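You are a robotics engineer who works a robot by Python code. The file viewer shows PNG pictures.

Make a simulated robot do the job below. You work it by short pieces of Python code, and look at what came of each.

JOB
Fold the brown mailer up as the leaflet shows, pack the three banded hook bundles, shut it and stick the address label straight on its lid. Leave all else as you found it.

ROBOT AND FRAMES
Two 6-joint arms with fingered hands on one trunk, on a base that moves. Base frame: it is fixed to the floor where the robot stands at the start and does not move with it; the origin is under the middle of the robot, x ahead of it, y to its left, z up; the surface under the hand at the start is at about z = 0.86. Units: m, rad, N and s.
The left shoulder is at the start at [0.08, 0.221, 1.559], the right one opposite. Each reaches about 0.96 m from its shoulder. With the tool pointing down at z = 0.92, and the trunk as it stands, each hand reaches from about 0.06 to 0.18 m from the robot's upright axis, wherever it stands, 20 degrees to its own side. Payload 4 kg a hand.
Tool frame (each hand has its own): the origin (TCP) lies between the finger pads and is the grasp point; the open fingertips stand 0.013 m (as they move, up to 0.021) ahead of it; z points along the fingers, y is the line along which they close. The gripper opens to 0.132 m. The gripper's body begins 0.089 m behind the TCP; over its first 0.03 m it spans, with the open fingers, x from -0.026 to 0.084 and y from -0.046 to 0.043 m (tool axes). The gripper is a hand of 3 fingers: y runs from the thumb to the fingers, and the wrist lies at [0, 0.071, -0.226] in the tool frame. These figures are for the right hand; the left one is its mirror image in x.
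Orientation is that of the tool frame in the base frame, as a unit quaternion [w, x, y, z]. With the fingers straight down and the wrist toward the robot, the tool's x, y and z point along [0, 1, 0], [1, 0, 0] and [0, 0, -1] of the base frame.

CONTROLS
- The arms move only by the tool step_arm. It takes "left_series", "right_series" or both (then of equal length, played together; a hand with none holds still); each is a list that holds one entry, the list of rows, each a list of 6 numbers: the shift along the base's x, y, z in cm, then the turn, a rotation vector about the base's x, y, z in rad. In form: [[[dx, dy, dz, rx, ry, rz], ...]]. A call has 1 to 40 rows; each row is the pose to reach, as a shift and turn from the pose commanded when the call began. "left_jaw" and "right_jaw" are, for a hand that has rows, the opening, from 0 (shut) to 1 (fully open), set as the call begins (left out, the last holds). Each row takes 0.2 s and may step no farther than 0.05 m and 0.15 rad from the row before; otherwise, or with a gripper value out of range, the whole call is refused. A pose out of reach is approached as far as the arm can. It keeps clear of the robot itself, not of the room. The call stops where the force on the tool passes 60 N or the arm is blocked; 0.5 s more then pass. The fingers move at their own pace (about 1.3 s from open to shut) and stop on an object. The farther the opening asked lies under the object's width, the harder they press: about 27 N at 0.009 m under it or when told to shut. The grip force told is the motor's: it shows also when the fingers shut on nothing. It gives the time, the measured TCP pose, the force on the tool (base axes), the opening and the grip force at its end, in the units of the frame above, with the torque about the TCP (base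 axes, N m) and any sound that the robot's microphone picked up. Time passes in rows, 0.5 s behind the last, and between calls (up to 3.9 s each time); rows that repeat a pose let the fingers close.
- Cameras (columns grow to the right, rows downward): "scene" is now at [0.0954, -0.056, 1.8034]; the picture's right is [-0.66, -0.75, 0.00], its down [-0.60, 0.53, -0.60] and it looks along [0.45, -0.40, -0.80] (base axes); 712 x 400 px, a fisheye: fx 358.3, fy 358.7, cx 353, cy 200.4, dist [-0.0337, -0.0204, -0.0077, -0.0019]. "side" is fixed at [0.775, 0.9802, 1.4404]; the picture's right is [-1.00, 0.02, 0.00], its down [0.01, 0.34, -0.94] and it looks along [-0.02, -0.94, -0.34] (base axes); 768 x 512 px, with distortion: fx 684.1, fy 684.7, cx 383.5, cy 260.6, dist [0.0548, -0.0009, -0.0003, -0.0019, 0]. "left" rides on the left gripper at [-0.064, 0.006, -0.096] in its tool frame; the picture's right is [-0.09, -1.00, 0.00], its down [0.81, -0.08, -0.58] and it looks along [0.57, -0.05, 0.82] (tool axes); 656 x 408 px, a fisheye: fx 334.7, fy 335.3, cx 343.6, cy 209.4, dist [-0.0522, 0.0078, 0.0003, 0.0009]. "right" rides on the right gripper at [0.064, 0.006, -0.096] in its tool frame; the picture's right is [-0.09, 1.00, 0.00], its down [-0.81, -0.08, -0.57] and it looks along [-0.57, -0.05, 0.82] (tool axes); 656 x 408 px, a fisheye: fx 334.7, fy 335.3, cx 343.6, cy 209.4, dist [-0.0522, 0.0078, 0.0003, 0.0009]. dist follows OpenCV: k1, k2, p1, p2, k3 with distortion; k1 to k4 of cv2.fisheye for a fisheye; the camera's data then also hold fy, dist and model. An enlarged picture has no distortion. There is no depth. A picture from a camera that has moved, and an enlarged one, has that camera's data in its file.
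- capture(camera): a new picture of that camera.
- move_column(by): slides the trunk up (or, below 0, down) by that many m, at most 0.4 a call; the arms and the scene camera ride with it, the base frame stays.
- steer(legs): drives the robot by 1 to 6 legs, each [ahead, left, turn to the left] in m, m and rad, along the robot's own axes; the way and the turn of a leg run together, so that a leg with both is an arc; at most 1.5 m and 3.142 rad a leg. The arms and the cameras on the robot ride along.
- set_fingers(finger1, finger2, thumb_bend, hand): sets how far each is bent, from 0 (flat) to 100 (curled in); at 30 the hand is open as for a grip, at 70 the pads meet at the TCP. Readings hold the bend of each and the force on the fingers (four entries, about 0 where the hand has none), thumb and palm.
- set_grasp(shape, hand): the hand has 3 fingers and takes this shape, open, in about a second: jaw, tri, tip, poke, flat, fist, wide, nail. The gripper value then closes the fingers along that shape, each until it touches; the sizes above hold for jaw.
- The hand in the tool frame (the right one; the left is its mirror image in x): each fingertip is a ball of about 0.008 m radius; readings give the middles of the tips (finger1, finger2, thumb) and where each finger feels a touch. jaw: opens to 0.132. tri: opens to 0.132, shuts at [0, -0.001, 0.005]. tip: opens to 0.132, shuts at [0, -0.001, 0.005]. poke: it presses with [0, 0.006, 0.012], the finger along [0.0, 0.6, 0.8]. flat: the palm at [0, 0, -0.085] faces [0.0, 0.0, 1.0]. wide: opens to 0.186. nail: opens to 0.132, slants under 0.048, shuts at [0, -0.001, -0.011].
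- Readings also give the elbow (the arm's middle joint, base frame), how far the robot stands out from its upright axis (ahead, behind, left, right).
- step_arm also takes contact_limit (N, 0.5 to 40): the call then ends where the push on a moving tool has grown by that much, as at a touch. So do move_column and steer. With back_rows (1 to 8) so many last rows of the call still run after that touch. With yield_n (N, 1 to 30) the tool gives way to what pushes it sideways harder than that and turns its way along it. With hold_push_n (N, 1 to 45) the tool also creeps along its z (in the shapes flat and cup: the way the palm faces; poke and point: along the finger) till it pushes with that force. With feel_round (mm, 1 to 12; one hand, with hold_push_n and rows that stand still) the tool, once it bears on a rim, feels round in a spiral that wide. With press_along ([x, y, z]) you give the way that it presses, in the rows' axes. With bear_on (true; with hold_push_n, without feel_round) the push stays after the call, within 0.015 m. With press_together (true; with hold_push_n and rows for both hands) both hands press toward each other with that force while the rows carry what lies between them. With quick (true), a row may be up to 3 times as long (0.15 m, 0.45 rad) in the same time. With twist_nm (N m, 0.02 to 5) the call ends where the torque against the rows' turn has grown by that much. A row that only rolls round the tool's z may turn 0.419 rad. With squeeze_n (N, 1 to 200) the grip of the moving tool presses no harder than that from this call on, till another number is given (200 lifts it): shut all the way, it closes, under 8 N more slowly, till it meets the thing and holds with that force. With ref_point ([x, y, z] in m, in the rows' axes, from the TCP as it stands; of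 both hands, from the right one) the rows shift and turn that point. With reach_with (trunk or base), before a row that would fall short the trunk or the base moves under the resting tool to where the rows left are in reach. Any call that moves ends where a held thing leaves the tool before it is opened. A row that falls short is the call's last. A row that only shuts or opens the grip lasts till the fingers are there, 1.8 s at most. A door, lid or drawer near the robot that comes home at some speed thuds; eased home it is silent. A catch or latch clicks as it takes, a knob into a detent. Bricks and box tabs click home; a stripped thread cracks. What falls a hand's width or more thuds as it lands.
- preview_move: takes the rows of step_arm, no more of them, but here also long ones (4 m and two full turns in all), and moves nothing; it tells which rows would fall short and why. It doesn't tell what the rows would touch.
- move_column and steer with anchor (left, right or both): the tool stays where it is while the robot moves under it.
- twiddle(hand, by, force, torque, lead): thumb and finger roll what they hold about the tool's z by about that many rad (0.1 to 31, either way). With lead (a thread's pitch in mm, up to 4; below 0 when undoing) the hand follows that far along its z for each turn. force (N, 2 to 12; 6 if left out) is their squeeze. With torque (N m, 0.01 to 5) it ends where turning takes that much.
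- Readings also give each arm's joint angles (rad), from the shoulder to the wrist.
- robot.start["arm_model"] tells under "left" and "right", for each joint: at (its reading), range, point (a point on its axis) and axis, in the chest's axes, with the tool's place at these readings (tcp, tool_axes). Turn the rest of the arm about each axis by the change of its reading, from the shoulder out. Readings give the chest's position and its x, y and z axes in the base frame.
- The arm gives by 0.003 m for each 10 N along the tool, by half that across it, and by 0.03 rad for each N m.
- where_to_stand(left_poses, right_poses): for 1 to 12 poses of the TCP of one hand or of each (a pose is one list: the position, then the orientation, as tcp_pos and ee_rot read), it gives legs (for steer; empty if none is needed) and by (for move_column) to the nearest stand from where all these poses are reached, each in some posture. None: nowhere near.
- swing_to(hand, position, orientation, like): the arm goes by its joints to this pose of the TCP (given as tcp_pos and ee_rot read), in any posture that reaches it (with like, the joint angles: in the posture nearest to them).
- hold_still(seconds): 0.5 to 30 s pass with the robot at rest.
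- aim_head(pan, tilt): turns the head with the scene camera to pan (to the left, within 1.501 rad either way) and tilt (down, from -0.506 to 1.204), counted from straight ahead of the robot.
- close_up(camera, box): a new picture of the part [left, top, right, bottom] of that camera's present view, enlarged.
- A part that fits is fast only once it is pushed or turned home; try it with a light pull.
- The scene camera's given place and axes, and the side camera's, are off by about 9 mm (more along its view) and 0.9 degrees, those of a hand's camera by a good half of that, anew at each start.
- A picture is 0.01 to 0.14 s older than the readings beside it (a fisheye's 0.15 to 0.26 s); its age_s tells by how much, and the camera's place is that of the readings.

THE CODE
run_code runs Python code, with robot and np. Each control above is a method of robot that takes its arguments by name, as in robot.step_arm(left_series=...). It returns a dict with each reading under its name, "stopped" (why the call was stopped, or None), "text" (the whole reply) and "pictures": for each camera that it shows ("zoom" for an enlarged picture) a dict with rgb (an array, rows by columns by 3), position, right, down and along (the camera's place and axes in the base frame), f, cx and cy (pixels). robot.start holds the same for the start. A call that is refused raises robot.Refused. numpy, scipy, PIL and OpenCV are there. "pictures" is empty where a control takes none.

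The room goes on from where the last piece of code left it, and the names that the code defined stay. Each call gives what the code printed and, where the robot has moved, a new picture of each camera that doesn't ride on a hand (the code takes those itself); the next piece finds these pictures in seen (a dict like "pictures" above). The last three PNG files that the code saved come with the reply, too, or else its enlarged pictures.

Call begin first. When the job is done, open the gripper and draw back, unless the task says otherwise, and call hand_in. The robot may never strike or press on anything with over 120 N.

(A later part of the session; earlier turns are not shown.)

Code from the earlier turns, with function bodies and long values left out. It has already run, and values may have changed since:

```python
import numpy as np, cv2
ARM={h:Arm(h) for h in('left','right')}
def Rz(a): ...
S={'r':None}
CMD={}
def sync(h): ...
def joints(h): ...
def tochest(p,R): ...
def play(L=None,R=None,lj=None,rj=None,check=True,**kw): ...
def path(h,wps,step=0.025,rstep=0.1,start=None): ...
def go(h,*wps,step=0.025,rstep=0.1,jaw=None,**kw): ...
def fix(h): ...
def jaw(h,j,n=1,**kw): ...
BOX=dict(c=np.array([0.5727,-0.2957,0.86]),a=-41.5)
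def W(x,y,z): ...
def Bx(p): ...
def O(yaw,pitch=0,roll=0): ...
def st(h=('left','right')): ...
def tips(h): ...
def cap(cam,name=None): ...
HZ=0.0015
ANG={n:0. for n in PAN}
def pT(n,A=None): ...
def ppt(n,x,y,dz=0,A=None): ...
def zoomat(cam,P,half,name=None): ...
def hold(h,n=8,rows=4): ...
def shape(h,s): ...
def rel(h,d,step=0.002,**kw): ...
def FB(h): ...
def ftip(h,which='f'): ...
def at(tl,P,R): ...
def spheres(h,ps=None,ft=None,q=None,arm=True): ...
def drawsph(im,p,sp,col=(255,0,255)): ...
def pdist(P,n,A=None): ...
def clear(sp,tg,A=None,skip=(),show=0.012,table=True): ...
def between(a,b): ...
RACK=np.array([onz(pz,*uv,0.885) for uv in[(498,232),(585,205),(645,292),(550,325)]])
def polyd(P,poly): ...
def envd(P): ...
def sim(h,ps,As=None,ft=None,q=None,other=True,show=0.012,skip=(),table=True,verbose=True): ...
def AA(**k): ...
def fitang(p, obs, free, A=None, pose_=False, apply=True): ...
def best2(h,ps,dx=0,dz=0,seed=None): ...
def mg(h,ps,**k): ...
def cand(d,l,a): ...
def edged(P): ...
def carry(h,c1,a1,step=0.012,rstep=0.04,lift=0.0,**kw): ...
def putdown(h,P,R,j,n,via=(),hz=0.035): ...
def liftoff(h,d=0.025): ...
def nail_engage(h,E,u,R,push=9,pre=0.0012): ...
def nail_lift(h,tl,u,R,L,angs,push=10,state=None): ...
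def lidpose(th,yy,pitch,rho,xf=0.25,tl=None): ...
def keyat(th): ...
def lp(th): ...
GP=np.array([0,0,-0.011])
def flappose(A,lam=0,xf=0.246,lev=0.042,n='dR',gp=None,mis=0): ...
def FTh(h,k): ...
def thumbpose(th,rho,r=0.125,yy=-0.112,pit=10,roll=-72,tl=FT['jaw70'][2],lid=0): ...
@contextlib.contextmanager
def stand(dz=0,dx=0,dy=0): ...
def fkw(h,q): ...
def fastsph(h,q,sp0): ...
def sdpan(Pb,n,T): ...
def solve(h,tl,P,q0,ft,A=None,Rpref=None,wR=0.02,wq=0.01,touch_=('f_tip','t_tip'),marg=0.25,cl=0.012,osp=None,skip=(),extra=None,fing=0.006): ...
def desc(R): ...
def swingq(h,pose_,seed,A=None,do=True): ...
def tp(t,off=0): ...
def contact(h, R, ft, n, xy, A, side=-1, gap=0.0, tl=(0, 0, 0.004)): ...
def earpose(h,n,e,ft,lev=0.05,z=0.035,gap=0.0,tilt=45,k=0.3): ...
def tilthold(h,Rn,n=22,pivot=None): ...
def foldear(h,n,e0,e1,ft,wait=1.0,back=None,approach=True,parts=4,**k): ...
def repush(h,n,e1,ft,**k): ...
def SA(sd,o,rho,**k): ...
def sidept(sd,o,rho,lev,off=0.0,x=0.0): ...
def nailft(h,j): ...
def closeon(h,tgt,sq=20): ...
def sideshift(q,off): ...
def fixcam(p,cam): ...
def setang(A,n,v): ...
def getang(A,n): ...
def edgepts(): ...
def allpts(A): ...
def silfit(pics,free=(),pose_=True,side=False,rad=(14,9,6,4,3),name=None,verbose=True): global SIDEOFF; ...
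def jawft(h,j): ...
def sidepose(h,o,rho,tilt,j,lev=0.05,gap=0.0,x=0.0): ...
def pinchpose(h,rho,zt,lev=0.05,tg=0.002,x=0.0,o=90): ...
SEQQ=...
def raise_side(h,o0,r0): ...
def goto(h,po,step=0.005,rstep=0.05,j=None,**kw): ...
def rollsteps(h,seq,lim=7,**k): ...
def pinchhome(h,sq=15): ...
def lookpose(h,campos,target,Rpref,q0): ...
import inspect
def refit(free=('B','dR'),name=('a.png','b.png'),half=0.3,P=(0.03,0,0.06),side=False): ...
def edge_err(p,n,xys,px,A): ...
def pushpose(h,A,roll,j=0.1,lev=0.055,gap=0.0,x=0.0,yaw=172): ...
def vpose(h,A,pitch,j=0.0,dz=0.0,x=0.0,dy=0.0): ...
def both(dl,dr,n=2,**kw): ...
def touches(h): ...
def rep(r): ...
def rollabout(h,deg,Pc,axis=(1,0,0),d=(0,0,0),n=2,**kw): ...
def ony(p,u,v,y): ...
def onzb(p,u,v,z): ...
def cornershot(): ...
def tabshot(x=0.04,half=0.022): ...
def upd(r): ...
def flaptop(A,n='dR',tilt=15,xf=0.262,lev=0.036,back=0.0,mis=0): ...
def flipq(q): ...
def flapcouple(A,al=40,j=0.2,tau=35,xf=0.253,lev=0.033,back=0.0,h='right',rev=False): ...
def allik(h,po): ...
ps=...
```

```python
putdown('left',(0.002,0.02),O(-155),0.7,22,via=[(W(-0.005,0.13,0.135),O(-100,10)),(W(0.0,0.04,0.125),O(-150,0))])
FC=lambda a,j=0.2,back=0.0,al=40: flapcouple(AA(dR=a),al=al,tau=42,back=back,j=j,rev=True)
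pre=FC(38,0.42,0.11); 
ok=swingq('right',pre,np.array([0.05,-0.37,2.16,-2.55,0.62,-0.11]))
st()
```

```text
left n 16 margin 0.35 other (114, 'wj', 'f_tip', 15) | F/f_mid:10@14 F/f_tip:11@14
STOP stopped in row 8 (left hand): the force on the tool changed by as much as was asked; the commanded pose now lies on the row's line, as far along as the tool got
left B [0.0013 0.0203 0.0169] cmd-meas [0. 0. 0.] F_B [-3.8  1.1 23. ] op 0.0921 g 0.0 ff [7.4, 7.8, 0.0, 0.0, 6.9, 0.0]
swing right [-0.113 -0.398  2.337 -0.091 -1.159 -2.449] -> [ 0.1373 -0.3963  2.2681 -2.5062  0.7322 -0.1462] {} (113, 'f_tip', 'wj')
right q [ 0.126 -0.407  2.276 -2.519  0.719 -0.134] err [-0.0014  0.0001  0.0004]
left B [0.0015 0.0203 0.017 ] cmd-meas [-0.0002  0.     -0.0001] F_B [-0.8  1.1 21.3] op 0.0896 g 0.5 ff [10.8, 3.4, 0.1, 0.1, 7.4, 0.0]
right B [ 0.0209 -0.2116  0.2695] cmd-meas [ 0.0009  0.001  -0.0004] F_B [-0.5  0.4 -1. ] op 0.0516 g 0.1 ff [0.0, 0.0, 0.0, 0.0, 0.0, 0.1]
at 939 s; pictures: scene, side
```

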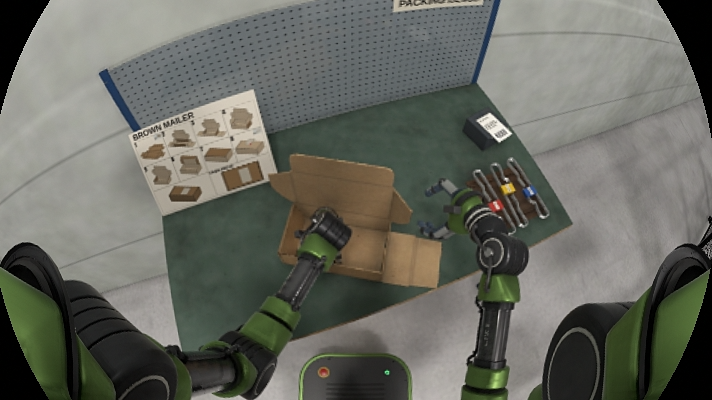

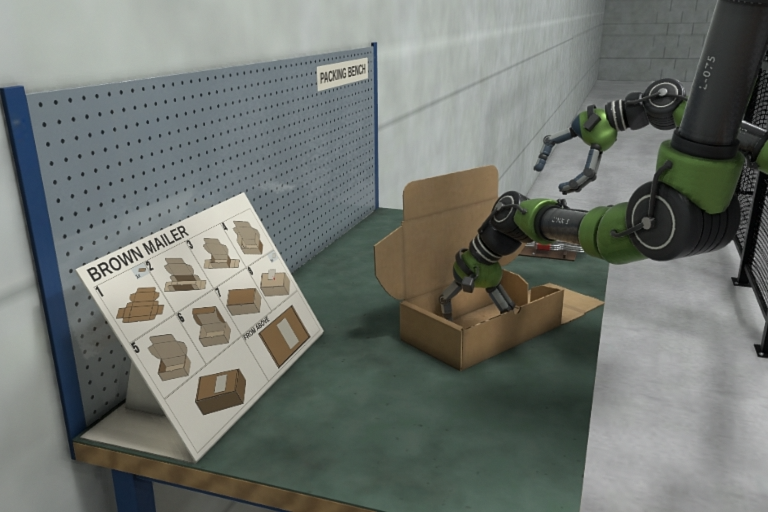

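```python
fix('right')
ps=path('right',[FC(38,0.42,0)],step=0.012); sim('right',ps,ft=jawft('right',0.42))
r=play(R=ps,rj=0.42,contact_limit=3); st('right')
if not r['stopped']:
    r=go('right',FC(38,0.22),jaw=0.22); print(r['right_finger forces'])
    for a in (28,16,4,-8):
        r=goto('right',FC(a,0.22),step=0.005,rstep=0.05,contact_limit=6); print(a,FB('right').round(1),r['right_finger forces'],r['right_ft_torque'])
        if r['stopped']: break
ANG['dR']=0
p1,p2=refit(free=('B','lid','dR'),name=('a.png',None)); cap('right','b.png')
```

```text
right n 10 margin 0.24 other (104, 'f_mid', 'wj', 8) | dR/f_tip:9@7 dR/t_tip:9@8 lid/t_tip:12@9
right B [ 0.0638 -0.153   0.1843] cmd-meas [-0.0016  0.0004  0.0005] F_B [ 0.3 -0.9 -0.5] op 0.0548 g 0.1 ff [0.0, 0.0, 0.0, 0.1, 0.0, 0.0]
[0.8, 0.1, 0.1, 0.0, 0.9, 0.0]
28 [-0.3  0.4  0.1] [1.4, 0.0, 0.0, 0.1, 0.7, 0.1] [0.05, 0.05, -0.02]
16 [-0.2  0.7  0.4] [1.9, 0.1, 0.0, 0.0, 1.3, 0.0] [0.01, -0.01, -0.03]
4 [-0.4  1.   0. ] [2.0, 0.0, 0.0, 0.0, 1.5, 0.0] [0.02, 0.03, -0.04]
-8 [-0.1  1.8  0.3] [2.0, 0.0, 0.0, 0.0, 2.0, 0.0] [0.01, 0.04, -0.07]
fit {'B': 87.5, 'lid': -1.0, 'dR': -9.4} shift mm [ 0.2 -0.2] turn -0.09 side [-0.  0. -0.] [(233, 0.26), (246, 0.26)]
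{'c': array([ 0.5678, -0.2055,  0.8598]), 'a': np.float64(-51.42445493590048)}
at 952 s; pictures: scene, side, a.png, b.png
```

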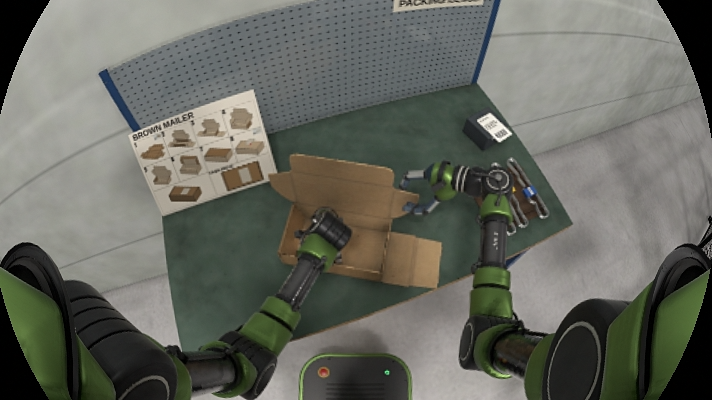

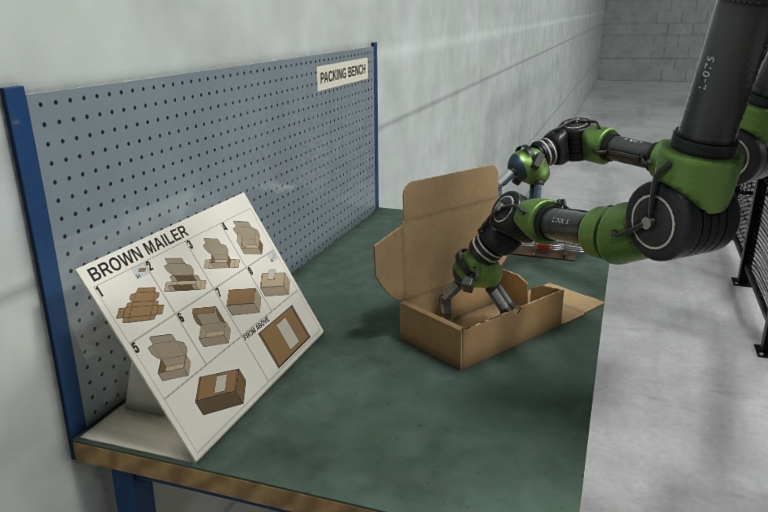

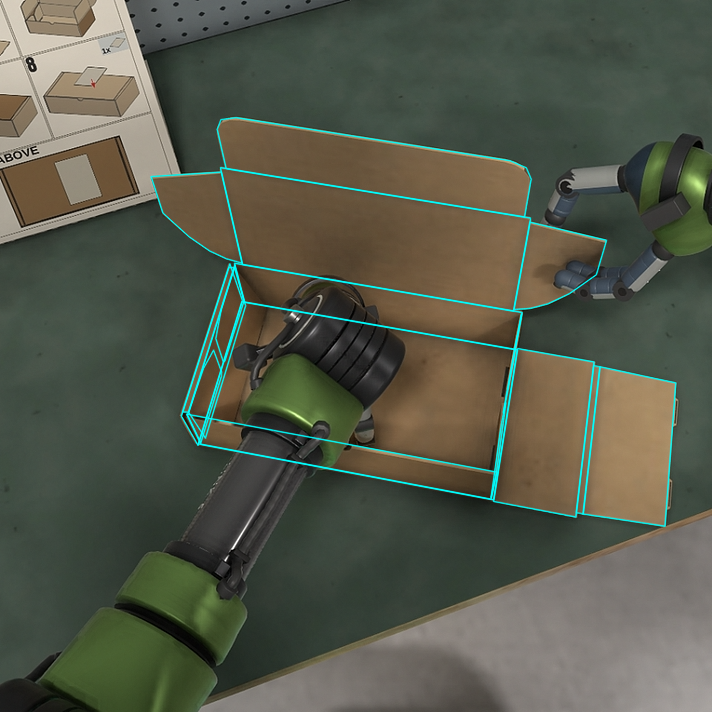

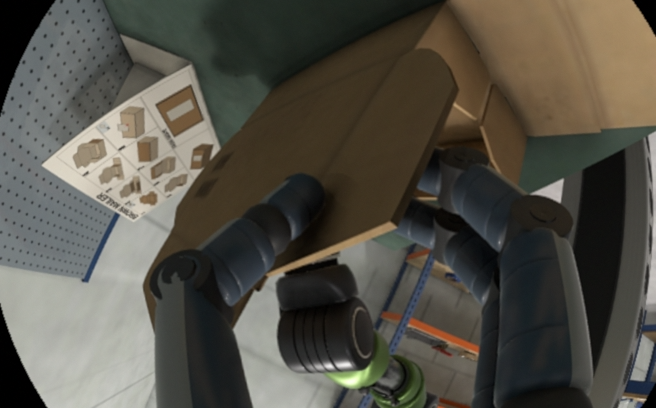

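```python
for a in (-20,-30,-36):
    r=goto('right',FC(a,0.22),step=0.005,rstep=0.05,contact_limit=6); print(a,FB('right').round(1),r['right_finger forces'],r['right_ft_torque'])
    if r['stopped']: break
for a in (-20,-8,0):
    r=goto('right',FC(a,0.22),step=0.005,rstep=0.05,contact_limit=6); print(a,FB('right').round(1),r['right_finger forces'])
r=go('right',FC(0,0.45),jaw=0.45); r=jaw('right',0.45,n=2)
r=go('right',FC(0,0.45,0.09),step=0.012,contact_limit=4)
ANG['dR']=0
p1,p2=refit(free=('B','lid','dR'),name=(None,None)); zoomat('scene',(0,0.11,0.03),0.1,'a.png'); cap('left','b.png'); zoomat('side',(0,0.12,0.05),0.12,'c.png')
```

```text
-20 [-0.1  1.3 -0.9] [2.5, 0.0, 0.0, 0.1, 2.5, 0.0] [0.04, 0.03, -0.01]
-30 [-0.1  1.8  0.3] [3.1, 0.0, 0.0, 0.0, 3.6, 0.0] [0.05, 0.05, -0.09]
-36 [-2.   1.6 -0.4] [3.6, 0.0, 0.0, 0.0, 4.1, 0.0] [0.04, 0.09, -0.08]
-20 [-0.6  0.4  1.3] [1.4, 0.0, 0.0, 0.0, 1.4, 0.0]
-8 [-0.8 -0.2  0.1] [0.5, 0.0, 0.0, 0.0, 0.5, 0.1]
  > stopped in row 3 (right hand): the held thing left the tool; the commanded pose is now the measured one
STOP stopped in row 3 (right hand): the held thing left the tool; the commanded pose is now the measured one
0 [-0.5 -0.2 -1. ] [0.0, 0.0, 0.1, 0.0, 0.0, 0.1]
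fit {'B': 87.9, 'lid': 0.3, 'dR': -8.4} shift mm [ 0.1 -0.1] turn 0.00 side [-0.  0. -0.] [(249, 0.29), (252, 0.28)]
{'c': array([ 0.5677, -0.2057,  0.8598]), 'a': np.float64(-51.422238530420955)}
at 967 s; pictures: scene, side, a.png, b.png, c.png
```

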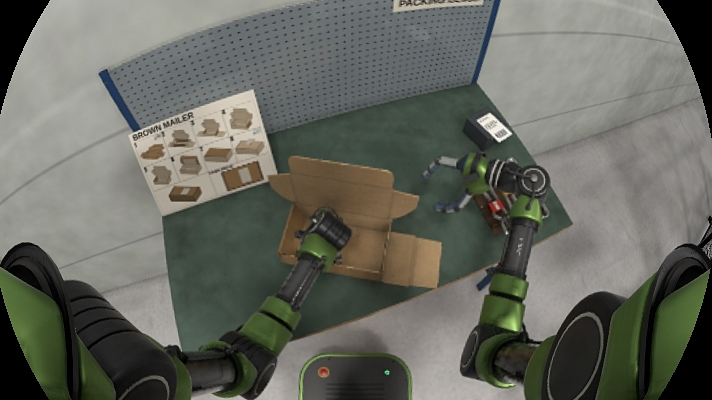

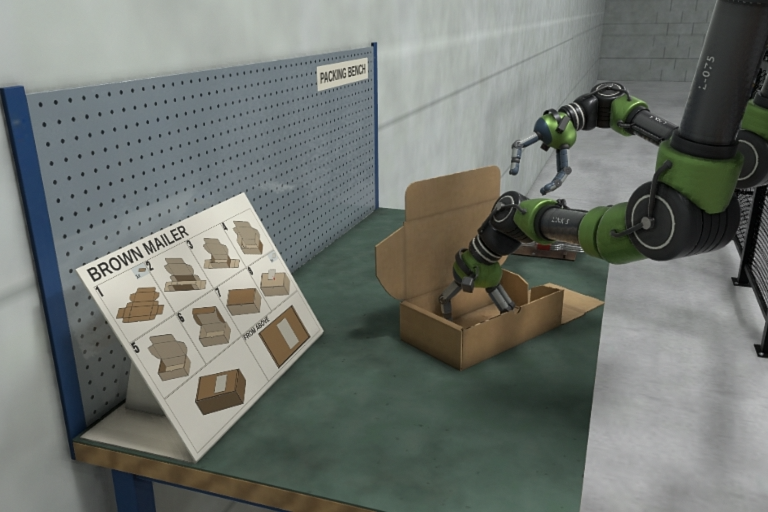

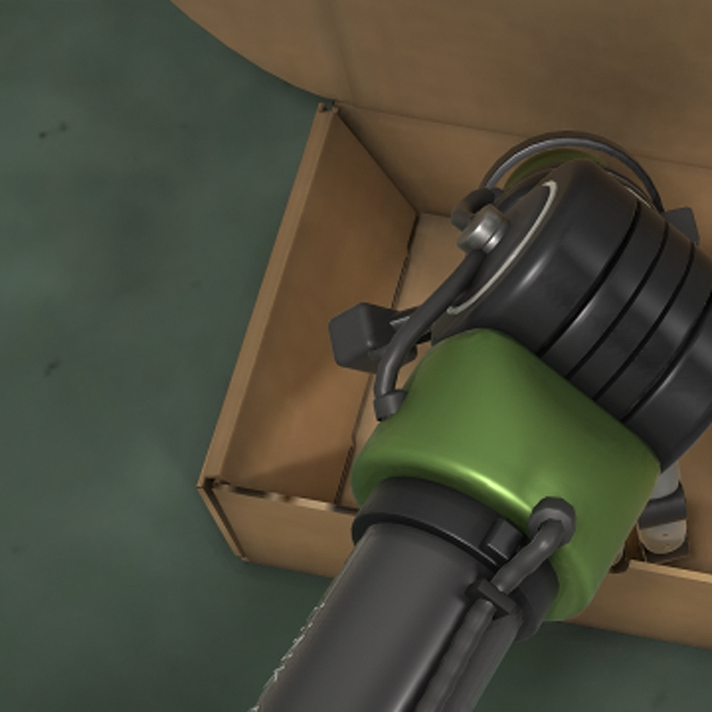

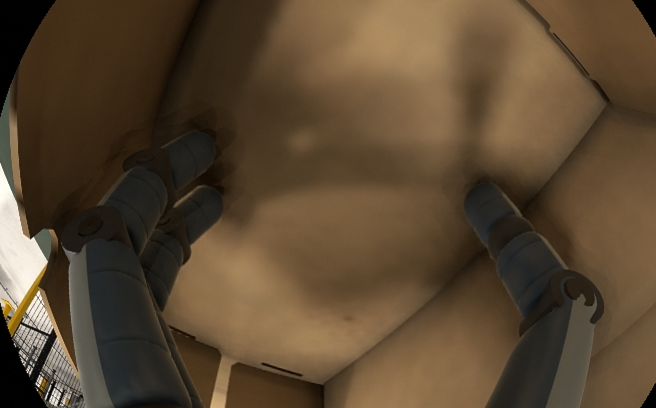

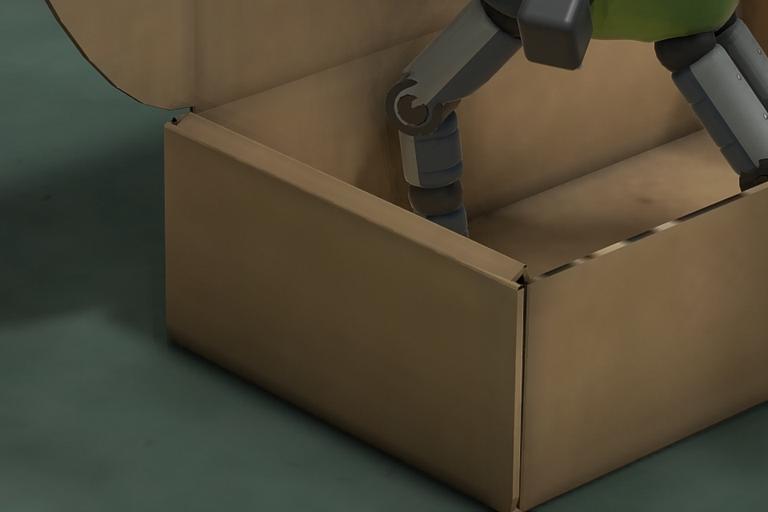

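```python
ANG.update(oL=88,sL=66,iL=104)
print([Bx(np.array(list(p)+[0.86])).round(3) for p in ((0.4747,0.0696),(0.0995,-0.8455))], [Bx(p).round(3) for p in RACK])
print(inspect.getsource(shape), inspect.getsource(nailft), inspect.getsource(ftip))
R=O(-90,-14); tl=np.array([0,0.008+0.066*0.31,-0.011])
ps=path('right',[(W(0.05,-0.27,0.2),O(-90,-25)),at(tl,(0,-0.313,0.06),R),at(tl,(0,-0.313,0.03),R)],step=0.025)
print(sim('right',ps,ft=nailft('right',0.31)))
```

```text
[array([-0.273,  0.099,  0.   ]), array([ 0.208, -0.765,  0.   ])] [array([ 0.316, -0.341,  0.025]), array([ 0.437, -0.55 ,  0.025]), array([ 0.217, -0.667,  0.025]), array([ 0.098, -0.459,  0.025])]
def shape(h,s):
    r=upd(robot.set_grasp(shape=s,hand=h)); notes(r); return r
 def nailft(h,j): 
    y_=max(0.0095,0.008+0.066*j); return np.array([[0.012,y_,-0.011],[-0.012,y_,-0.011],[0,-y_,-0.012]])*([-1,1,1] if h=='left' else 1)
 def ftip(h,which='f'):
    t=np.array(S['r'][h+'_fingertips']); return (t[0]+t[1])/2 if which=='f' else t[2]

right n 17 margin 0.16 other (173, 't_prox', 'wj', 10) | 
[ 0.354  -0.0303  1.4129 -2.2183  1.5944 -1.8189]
at 967 s; pictures: none, as the robot has not moved
```

```python
play(R=ps[:-2],contact_limit=6); shape('right','nail'); jaw('right',0.31,n=4,squeeze_n=20); sync('right')
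hold('left',24,rows=4)
tl=nail_engage('right',(0,-0.296),(0,1),R,push=8)
cap('right','a.png')
```

```text
STOP stopped in row 6 (right hand): the force on the tool changed by as much as was asked; the commanded pose now lies on the row's line, as far along as the tool got
[[ 0.012  -0.314   0.0087]
 [-0.0115 -0.315   0.0091]] [-0.7018 -0.7194  3.9   ]
0 push 1.7 Fz 5.3 [ 0.0002 -0.3079  0.0081]
1 push 2.0 Fz 5.6 [-0.0004 -0.3066  0.0074]
2 push 2.4 Fz 4.5 [-0.0002 -0.303   0.008 ]
3 push 3.6 Fz 5.0 [ 0.0002 -0.3025  0.0087]
4 push 2.6 Fz 4.7 [ 0.0002 -0.3022  0.0087]
5 push 5.7 Fz 4.3 [ 0.0006 -0.302   0.0082]
6 push 8.9 Fz 4.6 [-0.0001 -0.3013  0.0081]
at 991 s; pictures: scene, side, a.png
```

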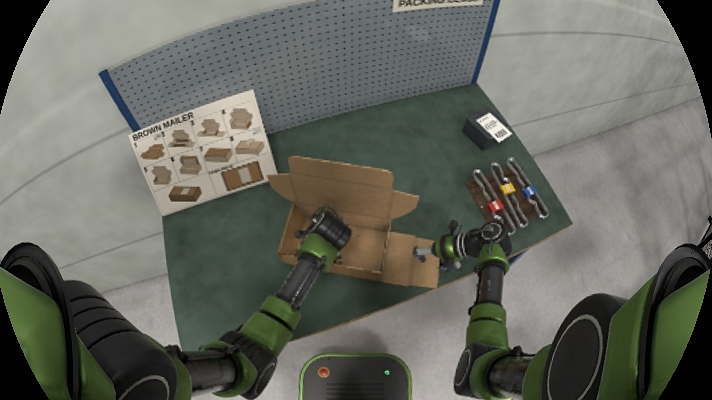

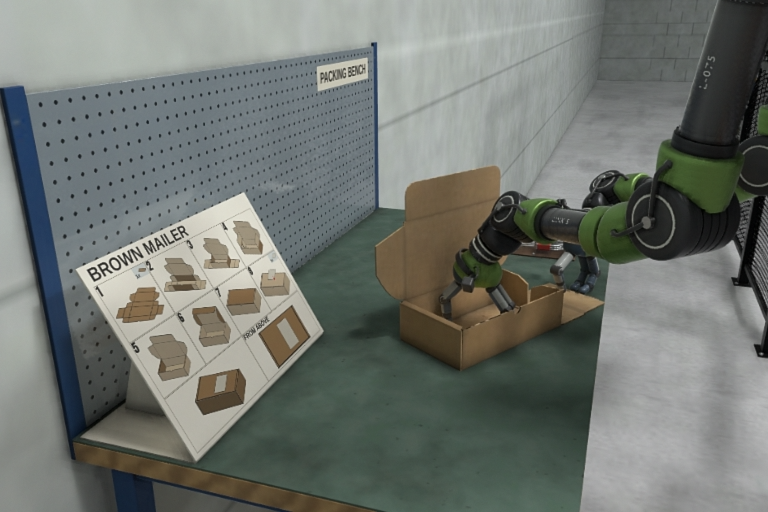

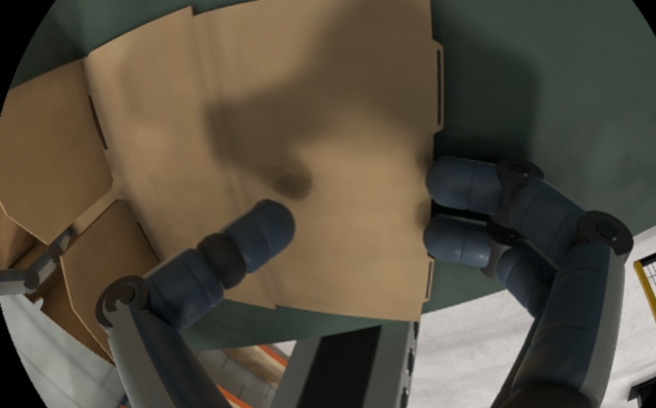

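```python
stt=nail_lift('right',tl,(0,1),R,0.077,(4,9,16,25,35,46,58,70),push=10)
cap('right','a.png'); zoomat('side',(-0.074,-0.222,0.008),0.03,'b.png'); zoomat('right',(0.074,-0.221,0.004),0.02,'c.png')
```

```text
4 radial 9.5 tangential -1.4 [-0.0007 -0.3016  0.0105]
9 radial 14.1 tangential -0.4 [-0.001  -0.3017  0.0191]
16 radial 13.9 tangential 0.2 [ 0.0009 -0.2981  0.0307]
25 radial 13.0 tangential -0.6 [ 0.0004 -0.2944  0.0407]
35 radial 7.9 tangential -3.2 [ 0.     -0.2886  0.0527]
46 radial 6.7 tangential -1.1 [ 0.0001 -0.279   0.0626]
58 radial 12.1 tangential -1.5 [-0.0003 -0.2662  0.0744]
70 radial 9.4 tangential -1.0 [ 0.0003 -0.2493  0.0807]
at 998 s; pictures: scene, side, a.png, b.png, c.png
```

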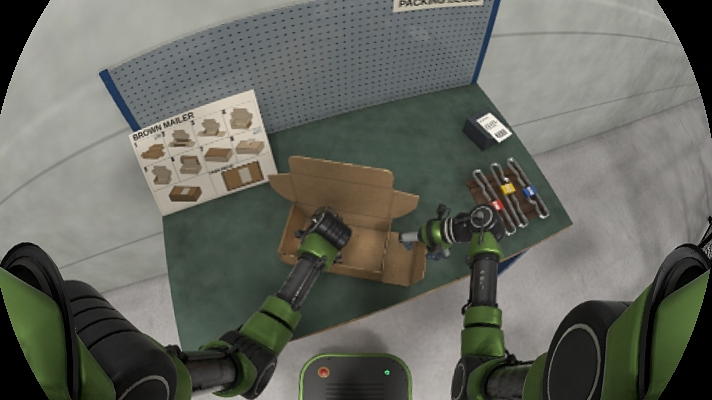

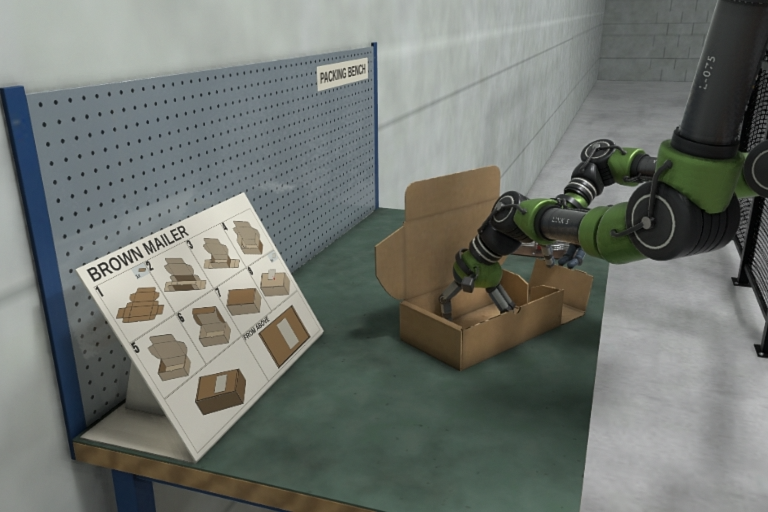

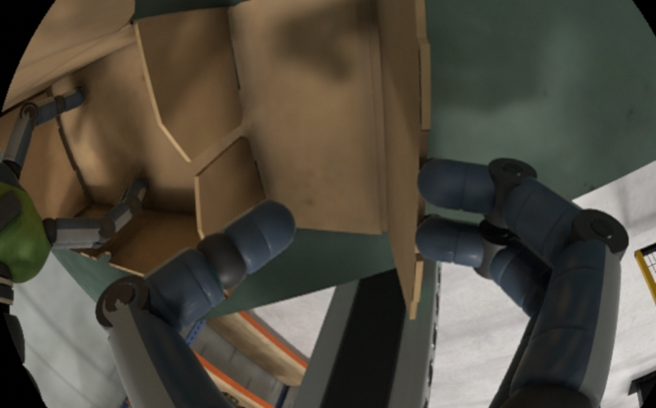

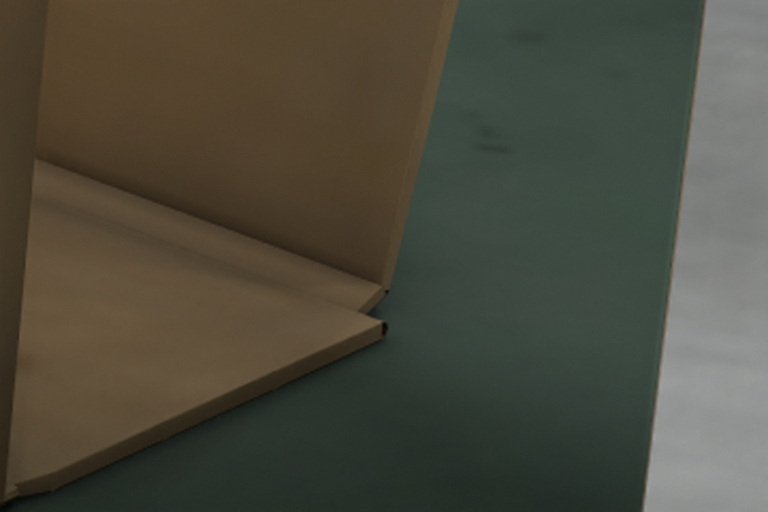

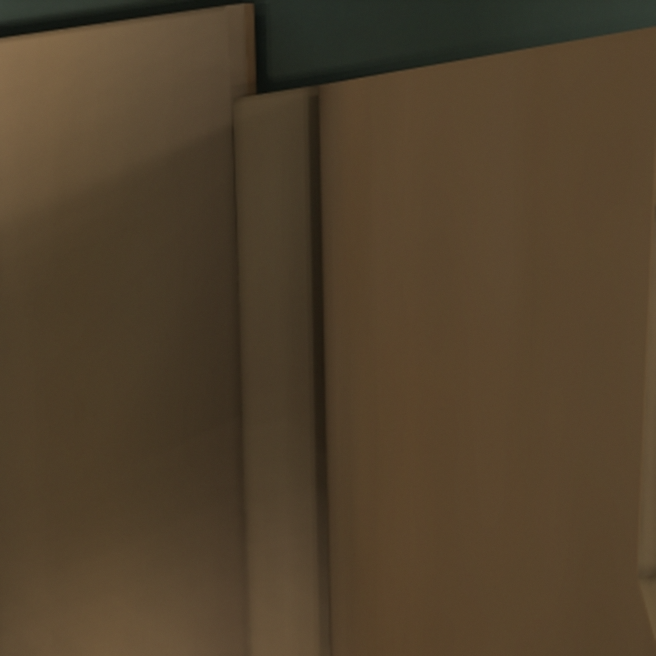

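```python
stt=nail_lift('right',tl,(0,1),R,0.077,(58,46,38),push=6,state=stt)
rel('right',[0,-0.016,0.008],step=0.004); fix('right'); st('right')
ANG.update(oR=0,sR=5,iR=31)
p1,p2=refit(free=('B','lid','dR','iR'),name=('a.png','b.png'),P=(0.03,-0.05,0.06))
zoomat('side',(-0.074,-0.222,0.008),0.03,'c.png')
```

```text
58 radial 8.4 tangential -1.7 [-0.0003 -0.2672  0.0731]
46 radial 4.9 tangential -1.4 [-0.0013 -0.2771  0.0638]
38 radial 4.6 tangential -0.3 [-0.001  -0.2845  0.0561]
right B [-0.0003 -0.2669  0.058 ] cmd-meas [-0.0005 -0.0002  0.0006] F_B [-0.5 -0.4  0.6] op 0.0409 g 0.0 ff [0.0, 0.0, 0.0, 0.0, 0.1, 0.0]
fit {'B': 87.9, 'lid': 0.1, 'dR': -8.4, 'iR': 29.6} shift mm [ 0.1 -0. ] turn 0.01 side [-0. -0. -0.] [(250, 0.29), (244, 0.28)]
{'c': array([ 0.5678, -0.2058,  0.8598]), 'a': np.float64(-51.41410787492882)}
at 1003 s; pictures: scene, side, a.png, b.png, c.png
```

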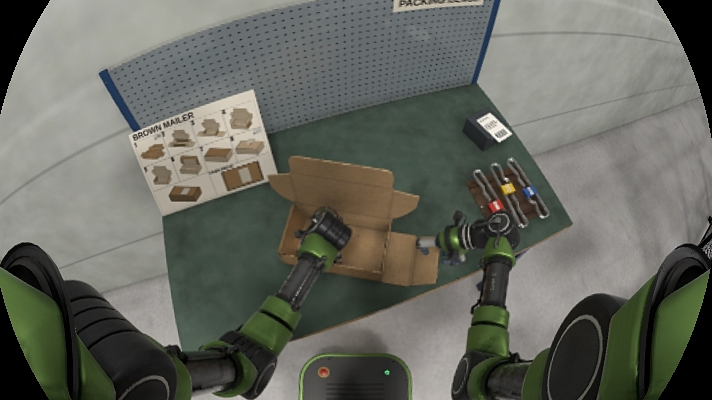

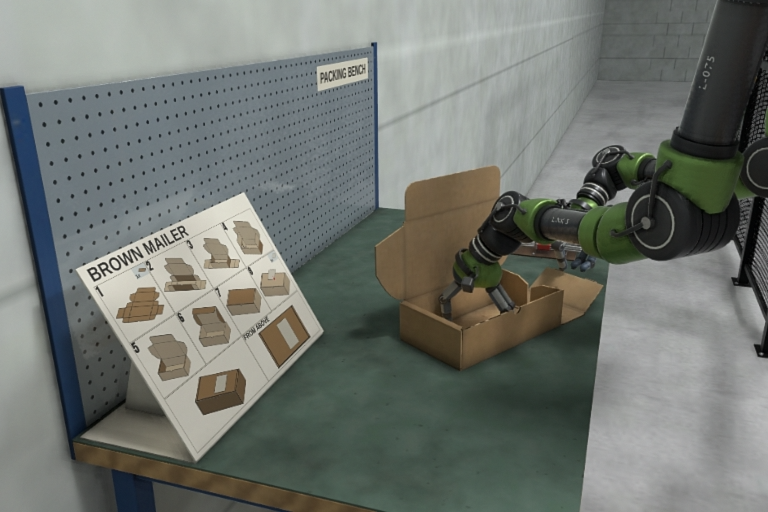

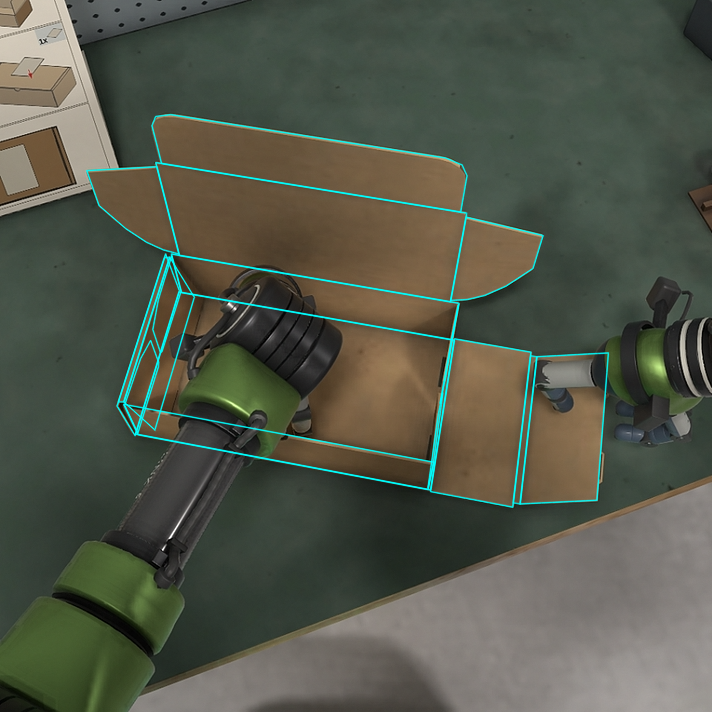

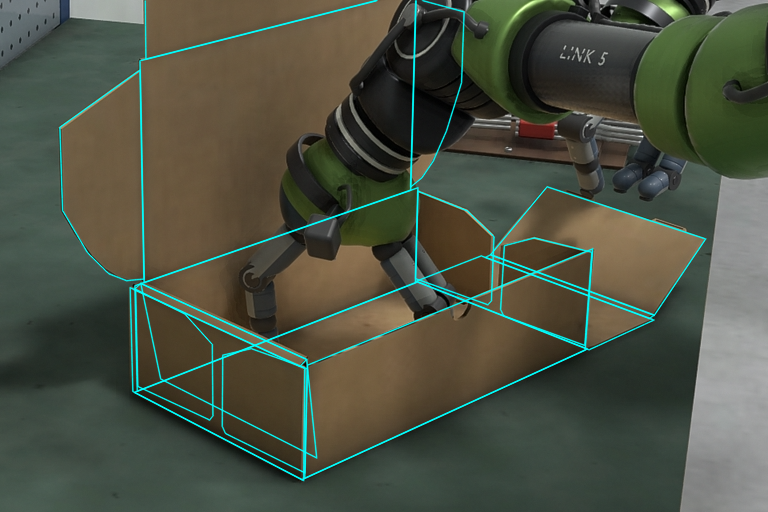

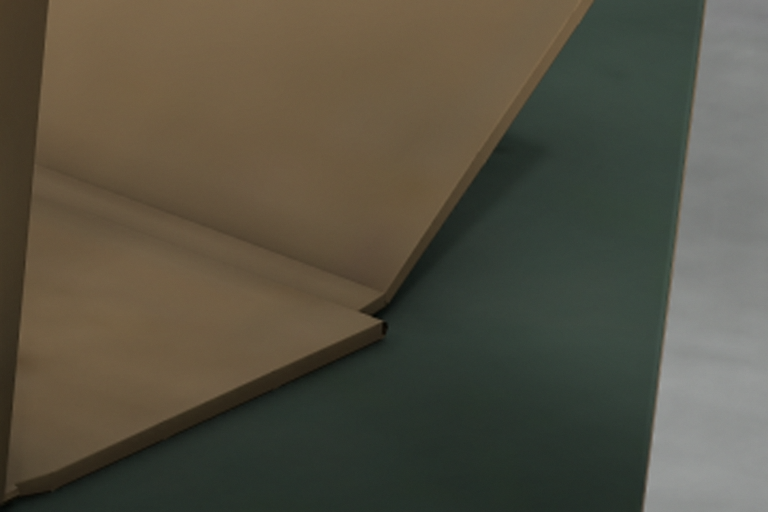

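```python
ANG.update(sR=2,iR=32)
def SB(sd,o,rho,sfr=None):
    s_=min(25,max(2,(rho-30)*0.45)) if sfr is None else sfr
    return AA(**{'o'+sd:o,'s'+sd:s_,'i'+sd:rho-s_})
def ipt(A,lev,off=0.0,x=0.0,sd='R'): return ppt('i'+sd,x,(1 if sd=='L' else -1)*(0.2222+lev),-off,A)
ftn=nailft('right',0.31); tlf=(ftn[0]+ftn[1])/2; X=-0.022; LV=0.052
R1=O(-90,-32)
w0=at(tlf,(X,-0.312,0.05),O(-90,-24)); w1=at(tlf,(X,-0.305,0.022),R1); w2=at(tlf,ipt(SB('R',0,34),LV,0.0115,X),R1)
psA=path('right',[w0,w1,w2],step=0.006); q=sim('right',psA,SB('R',0,34),ft=ftn)
rs=np.linspace(34,64,7); AsB=[SB('R',0,r_) for r_ in rs]; psB=[at(tlf,ipt(A,LV,0.0095,X),O(-90,-32+6*k/6)) for k,A in enumerate(AsB)]
q=sim('right',psB,AsB,ft=ftn,q=q)
seq=[(0,64),(8,58),(18,52),(30,46),(42,42),(54,40),(66,38),(78,36)]
AsC=[SB('R',o,r_) for o,r_ in seq]; psC=[at(GP,ipt(A,LV,0,X),O(-90,min(o+r_-90,12))) for A,(o,r_) in zip(AsC,seq)]
print(sim('right',psC,AsC,ft=nailft('right',0),q=q,skip=('iR',)))
```

```text
right n 16 margin 0.25 other (177, 't_prox', 'wj', 15) | iR/f_tip:2@15 table/f_mid:7@9 table/f_tip:8@9
right n 7 margin 0.33 other (146, 't_prox', 'wj', 6) | iR/f_tip:0@0 table/f_mid:8@0 table/f_tip:9@0
right n 8 margin 0.15 other (7, 'body', 'wj', 7) | 
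[-0.3236 -0.0117  1.7608 -2.717   1.5038 -1.0357]
at 1003 s; pictures: none, as the robot has not moved
```

```python
r=play(R=psA,contact_limit=4); fix('right'); print(tips('right'))
r=play(R=psB,contact_limit=7); st('right'); print(tips('right'))
closeon('right',psC[0]); print(tips('right'))
ANG.update(SB('R',0,64)); p1,p2=refit(free=('iR','oR'),name=('a.png',None),P=(0.03,-0.05,0.06)); cap('right','b.png')
t=tips('right'); c=(t[:2].mean(0)+t[2])/2; T=pT('iR'); print('pinch on panel',(np.linalg.inv(T)@np.r_[c,1]))
```

```text
[[-0.0109 -0.2706  0.019 ]
 [-0.0343 -0.2716  0.0196]
 [-0.0238 -0.2224  0.0503]]
right B [-0.0232 -0.2237  0.0452] cmd-meas [0.0012 0.0008 0.0031] F_B [-0.2 -1.7  0.2] op 0.0409 g 0.2 ff [0.7, 0.4, 0.0, 0.1, 0.1, 0.1]
[[-0.0108 -0.2543  0.0428]
 [-0.0349 -0.2545  0.0415]
 [-0.0247 -0.2024  0.0686]]
right B [-0.0223 -0.2404  0.0391] cmd-meas [0.0003 0.0004 0.0009] F_B [0.1 0.1 0.2] op 0.0034 g 20.3 ff [6.0, 6.6, 0.0, 0.1, 12.5, 0.0]
[[-0.0098 -0.2555  0.0464]
 [-0.0349 -0.2555  0.0457]
 [-0.0216 -0.2443  0.0533]]
fit {'iR': 24.8, 'oR': 9.3} shift mm [0.1 0.1] turn -0.04 side [-0. -0. -0.] [(261, 0.26), (218, 0.27)]
{'c': array([ 0.5679, -0.2058,  0.8598]), 'a': np.float64(-51.45171160916286)}
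pinch on panel [-0.0219 -0.2667  0.0009  1.    ]
at 1013 s; pictures: scene, side, a.png, b.png
```

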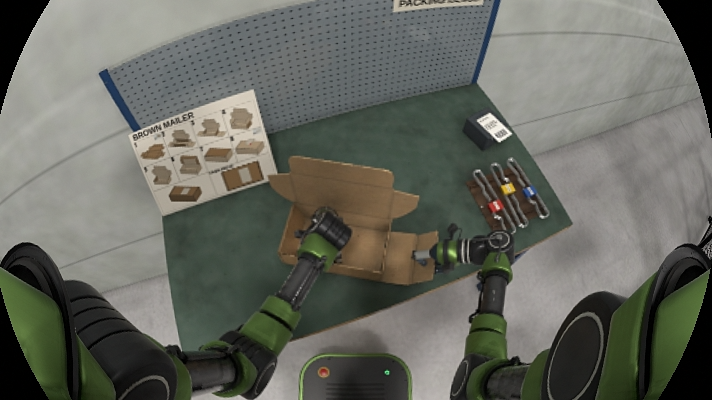

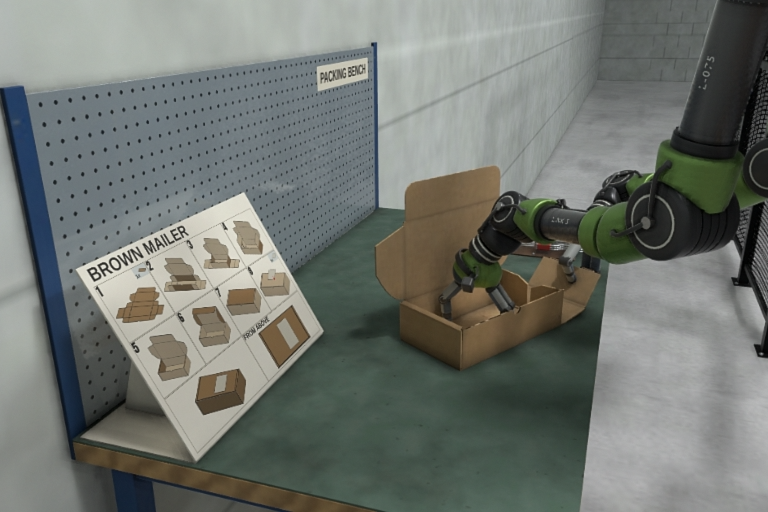

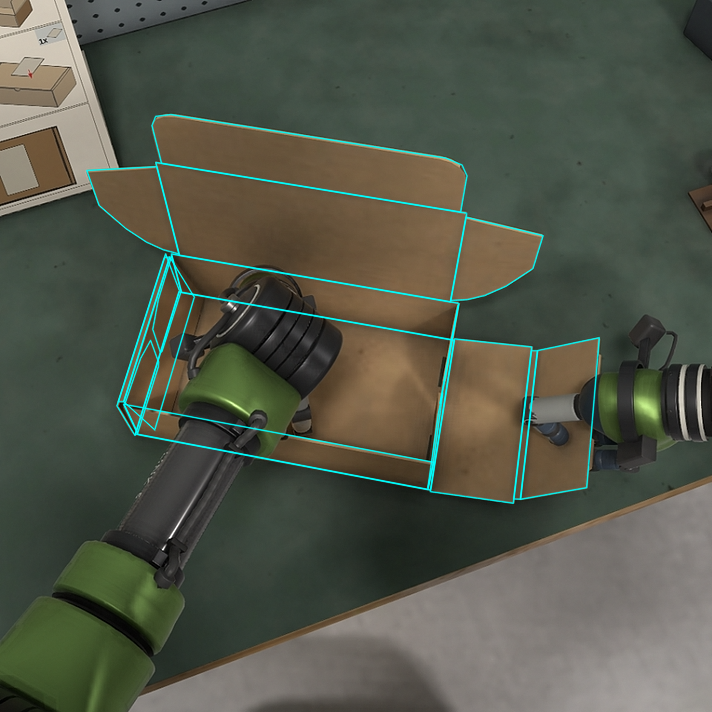

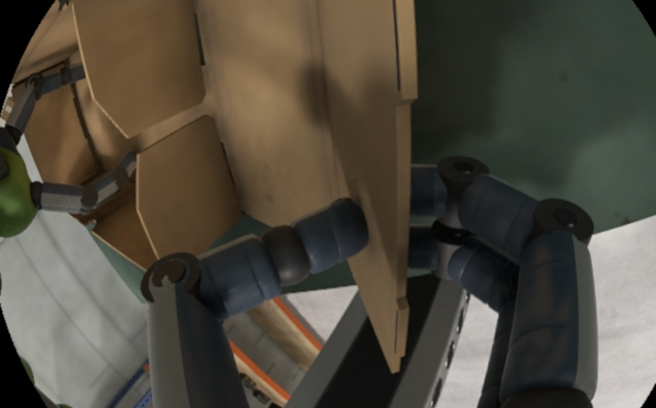

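```python
ft=np.array(S['r']['right_fingertips']); gp=(ft[:2].mean(0)+ft[2])/2; print(gp); LV=0.0445
seq=[(16,42),(24,43),(33,44),(43,44),(54,44),(65,44),(72,44),(78,44)]
AsC=[SB('R',o,r_,10) for o,r_ in seq]; psC=[at(gp,ipt(A,LV,0,X),O(-90,min(o+r_-90-2,4))) for A,(o,r_) in zip(AsC,seq)]
q=sim('right',psC,AsC,ft=nailft('right',0),skip=('iR',))
for po,s_ in zip(psC,seq):
    r=goto('right',po,step=0.006,contact_limit=9); print(s_,FB('right').round(1),r['right_finger forces'])
    if r['stopped']: break
ANG.update(AsC[-1]); p1,p2=refit(free=('iR','oR'),name=('a.png','b.png'),P=(0.03,-0.05,0.06))
```

```text
[ 0.0003  0.004  -0.0137]
right n 8 margin 0.29 other (14, 'body', 'wj', 7) | 
(16, 42) [ 2.5 -2.8 -0.6] [7.1, 8.2, 0.1, 0.0, 13.3, 0.0]
(24, 43) [ 2.1 -3.2  0.1] [7.9, 8.7, 0.1, 0.1, 13.3, 0.0]
(33, 44) [ 1.3 -3.1  0.9] [8.0, 8.9, 0.0, 0.0, 13.3, 0.1]
(43, 44) [ 1.7 -4.4  2.1] [8.2, 9.0, 0.0, 0.0, 13.3, 0.0]
(54, 44) [ 2.  -2.8  2.3] [8.2, 9.3, 0.0, 0.1, 13.5, 0.0]
(65, 44) [ 2.1 -4.6  7. ] [10.7, 12.2, 0.0, 0.0, 16.8, 0.1]
(72, 44) [ 1.4 -4.5  8.9] [12.0, 14.2, 0.0, 0.0, 19.0, 0.0]
(78, 44) [ 0.9 -2.9 10.5] [13.1, 16.0, 0.1, 0.1, 21.1, 0.1]
fit {'iR': 32.4, 'oR': 79.5} shift mm [-0.   0.1] turn 0.02 side [-0. -0. -0.] [(200, 0.26), (211, 0.27)]
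{'c': array([ 0.568 , -0.2057,  0.8598]), 'a': np.float64(-51.430224368129224)}
at 1023 s; pictures: scene, side, a.png, b.png
```

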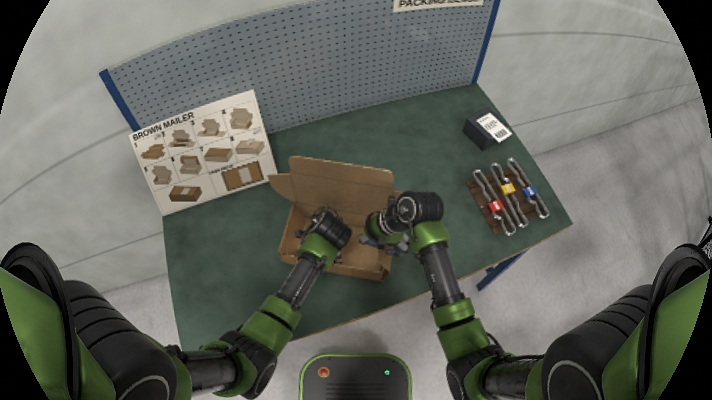

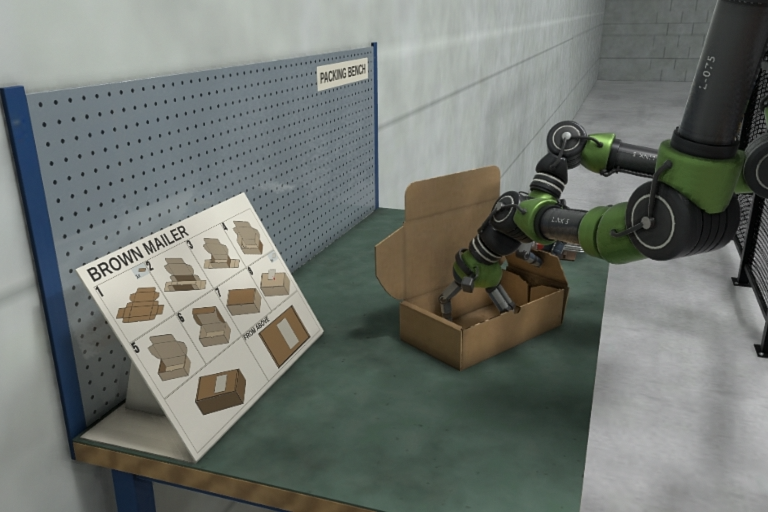

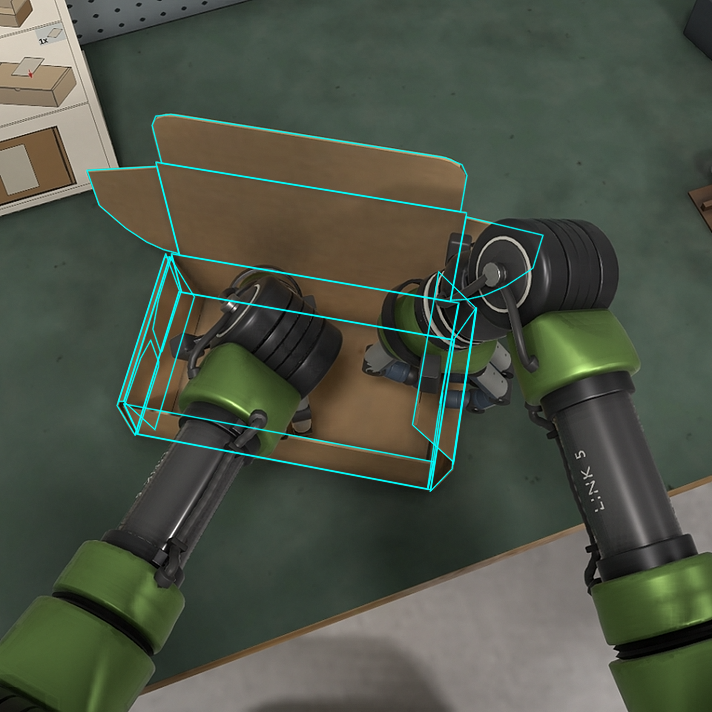

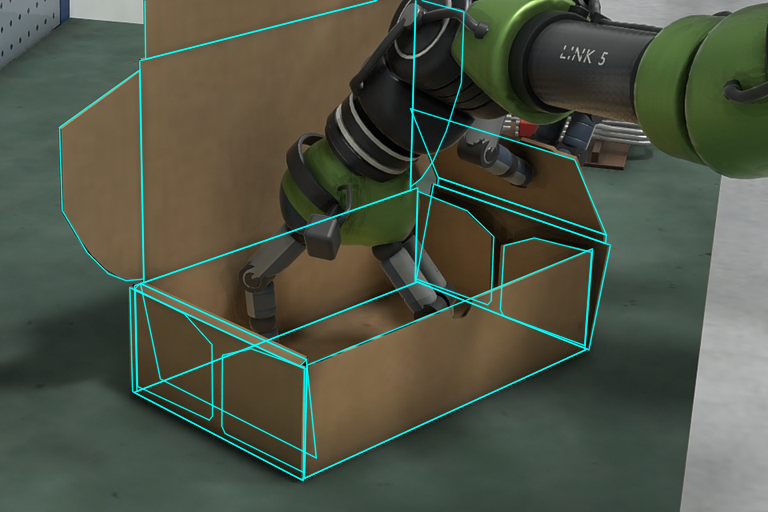

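```python
for o,r_ in ((66,42),(55,39),(46,36)):
    A=SB('R',o,r_,4); r=goto('right',at(gp,ipt(A,LV,0,X),O(-90,min(o+r_-92,4))),step=0.008,contact_limit=9); print(o,FB('right').round(1))
jaw('right',0.4,n=4); sync('right'); p,R_=CMD['right']
r=go('right',(p-R_[:,2]*0.06,R_),step=0.012,contact_limit=4)
r=go('right',(W(-0.02,-0.26,0.19),O(-90,-10)),step=0.02,contact_limit=4)
shape('right','jaw'); jaw('right',0.3,n=3,squeeze_n=12)
ANG.update(SB('R',45,34,2)); p1,p2=refit(free=('iR','oR','B','lid'),name=('a.png',None),P=(0.03,-0.05,0.06))
liftoff('left',0.012); putdown('left',(0.0,0.07),O(-155),0.5,22,hz=0.03)
p0=sidepose('right',ANG['oR'],ANG['sR']+ANG['iR'],58,0.3,gap=0.008); print(Bx(p0[0]),[q_.round(2).tolist() for q_ in allik('right',p0)], joints('right'))
for o,r_,t_,j in ((60,40,58,0.3),(90,48,55,0.5)): print([q_.round(2).tolist() for q_ in allik('right',sidepose('right',o,r_,t_,j))])
for r_,zt in SEQQ[::3]: print(r_,[q_.round(2).tolist() for q_ in allik('right',pinchpose('right',r_,zt)[0])])
```

```text
66 [ 1.5 -3.6  7.4]
55 [ 1.5 -1.7  2.1]
46 [-0.3 -1.3  2. ]
fit {'iR': 29.2, 'oR': 47.3, 'B': 87.8, 'lid': 0.2} shift mm [ 0.1 -0.1] turn 0.01 side [-0. -0. -0.] [(273, 0.27), (214, 0.28)]
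{'c': array([ 0.5679, -0.2058,  0.8598]), 'a': np.float64(-51.41692340934418)}
left n 2 margin 0.61 other (163, 'wj', 't_prox', 0) | F/f_mid:9@1 F/f_prox:12@1 F/f_tip:10@1
STOP stopped in row 6 (left hand): the force on the tool changed by as much as was asked; the commanded pose now lies on the row's line, as far along as the tool got
left B [0.0019 0.0711 0.0174] cmd-meas [0. 0. 0.] F_B [-4.   1.8 23.4] op 0.0659 g 0.1 ff [6.9, 11.8, 0.0, 0.0, 4.2, 0.1]
[-0.     -0.2407  0.0871] [[0.33, -0.06, 1.56, 0.31, -1.55, -1.73], [0.33, -0.06, 1.56, -2.83, 1.55, 1.42]] [ 0.255 -0.124  2.014 -2.231  1.826 -1.36 ]
[[0.21, -0.07, 1.62, 0.31, -1.56, -1.6], [0.21, -0.07, 1.62, -2.83, 1.56, 1.54]]
[[0.0, -0.06, 1.6, 0.26, -1.49, -1.4]]
60 [[-0.05, -0.05, 1.59, 0.19, -1.5, -1.34]]
105 [[-0.29, 0.04, 1.54, -0.19, -1.68, -1.1]]
150 [[-0.4, 0.12, 1.37, -0.38, -1.75, -1.0], [-0.4, 0.12, 1.37, 2.76, 1.75, 2.14]]
180 [[-0.44, 0.16, 1.28, -0.48, -1.8, -0.97], [-0.44, 0.16, 1.28, 2.66, 1.8, 2.17]]
at 1045 s; pictures: scene, side, a.png
```

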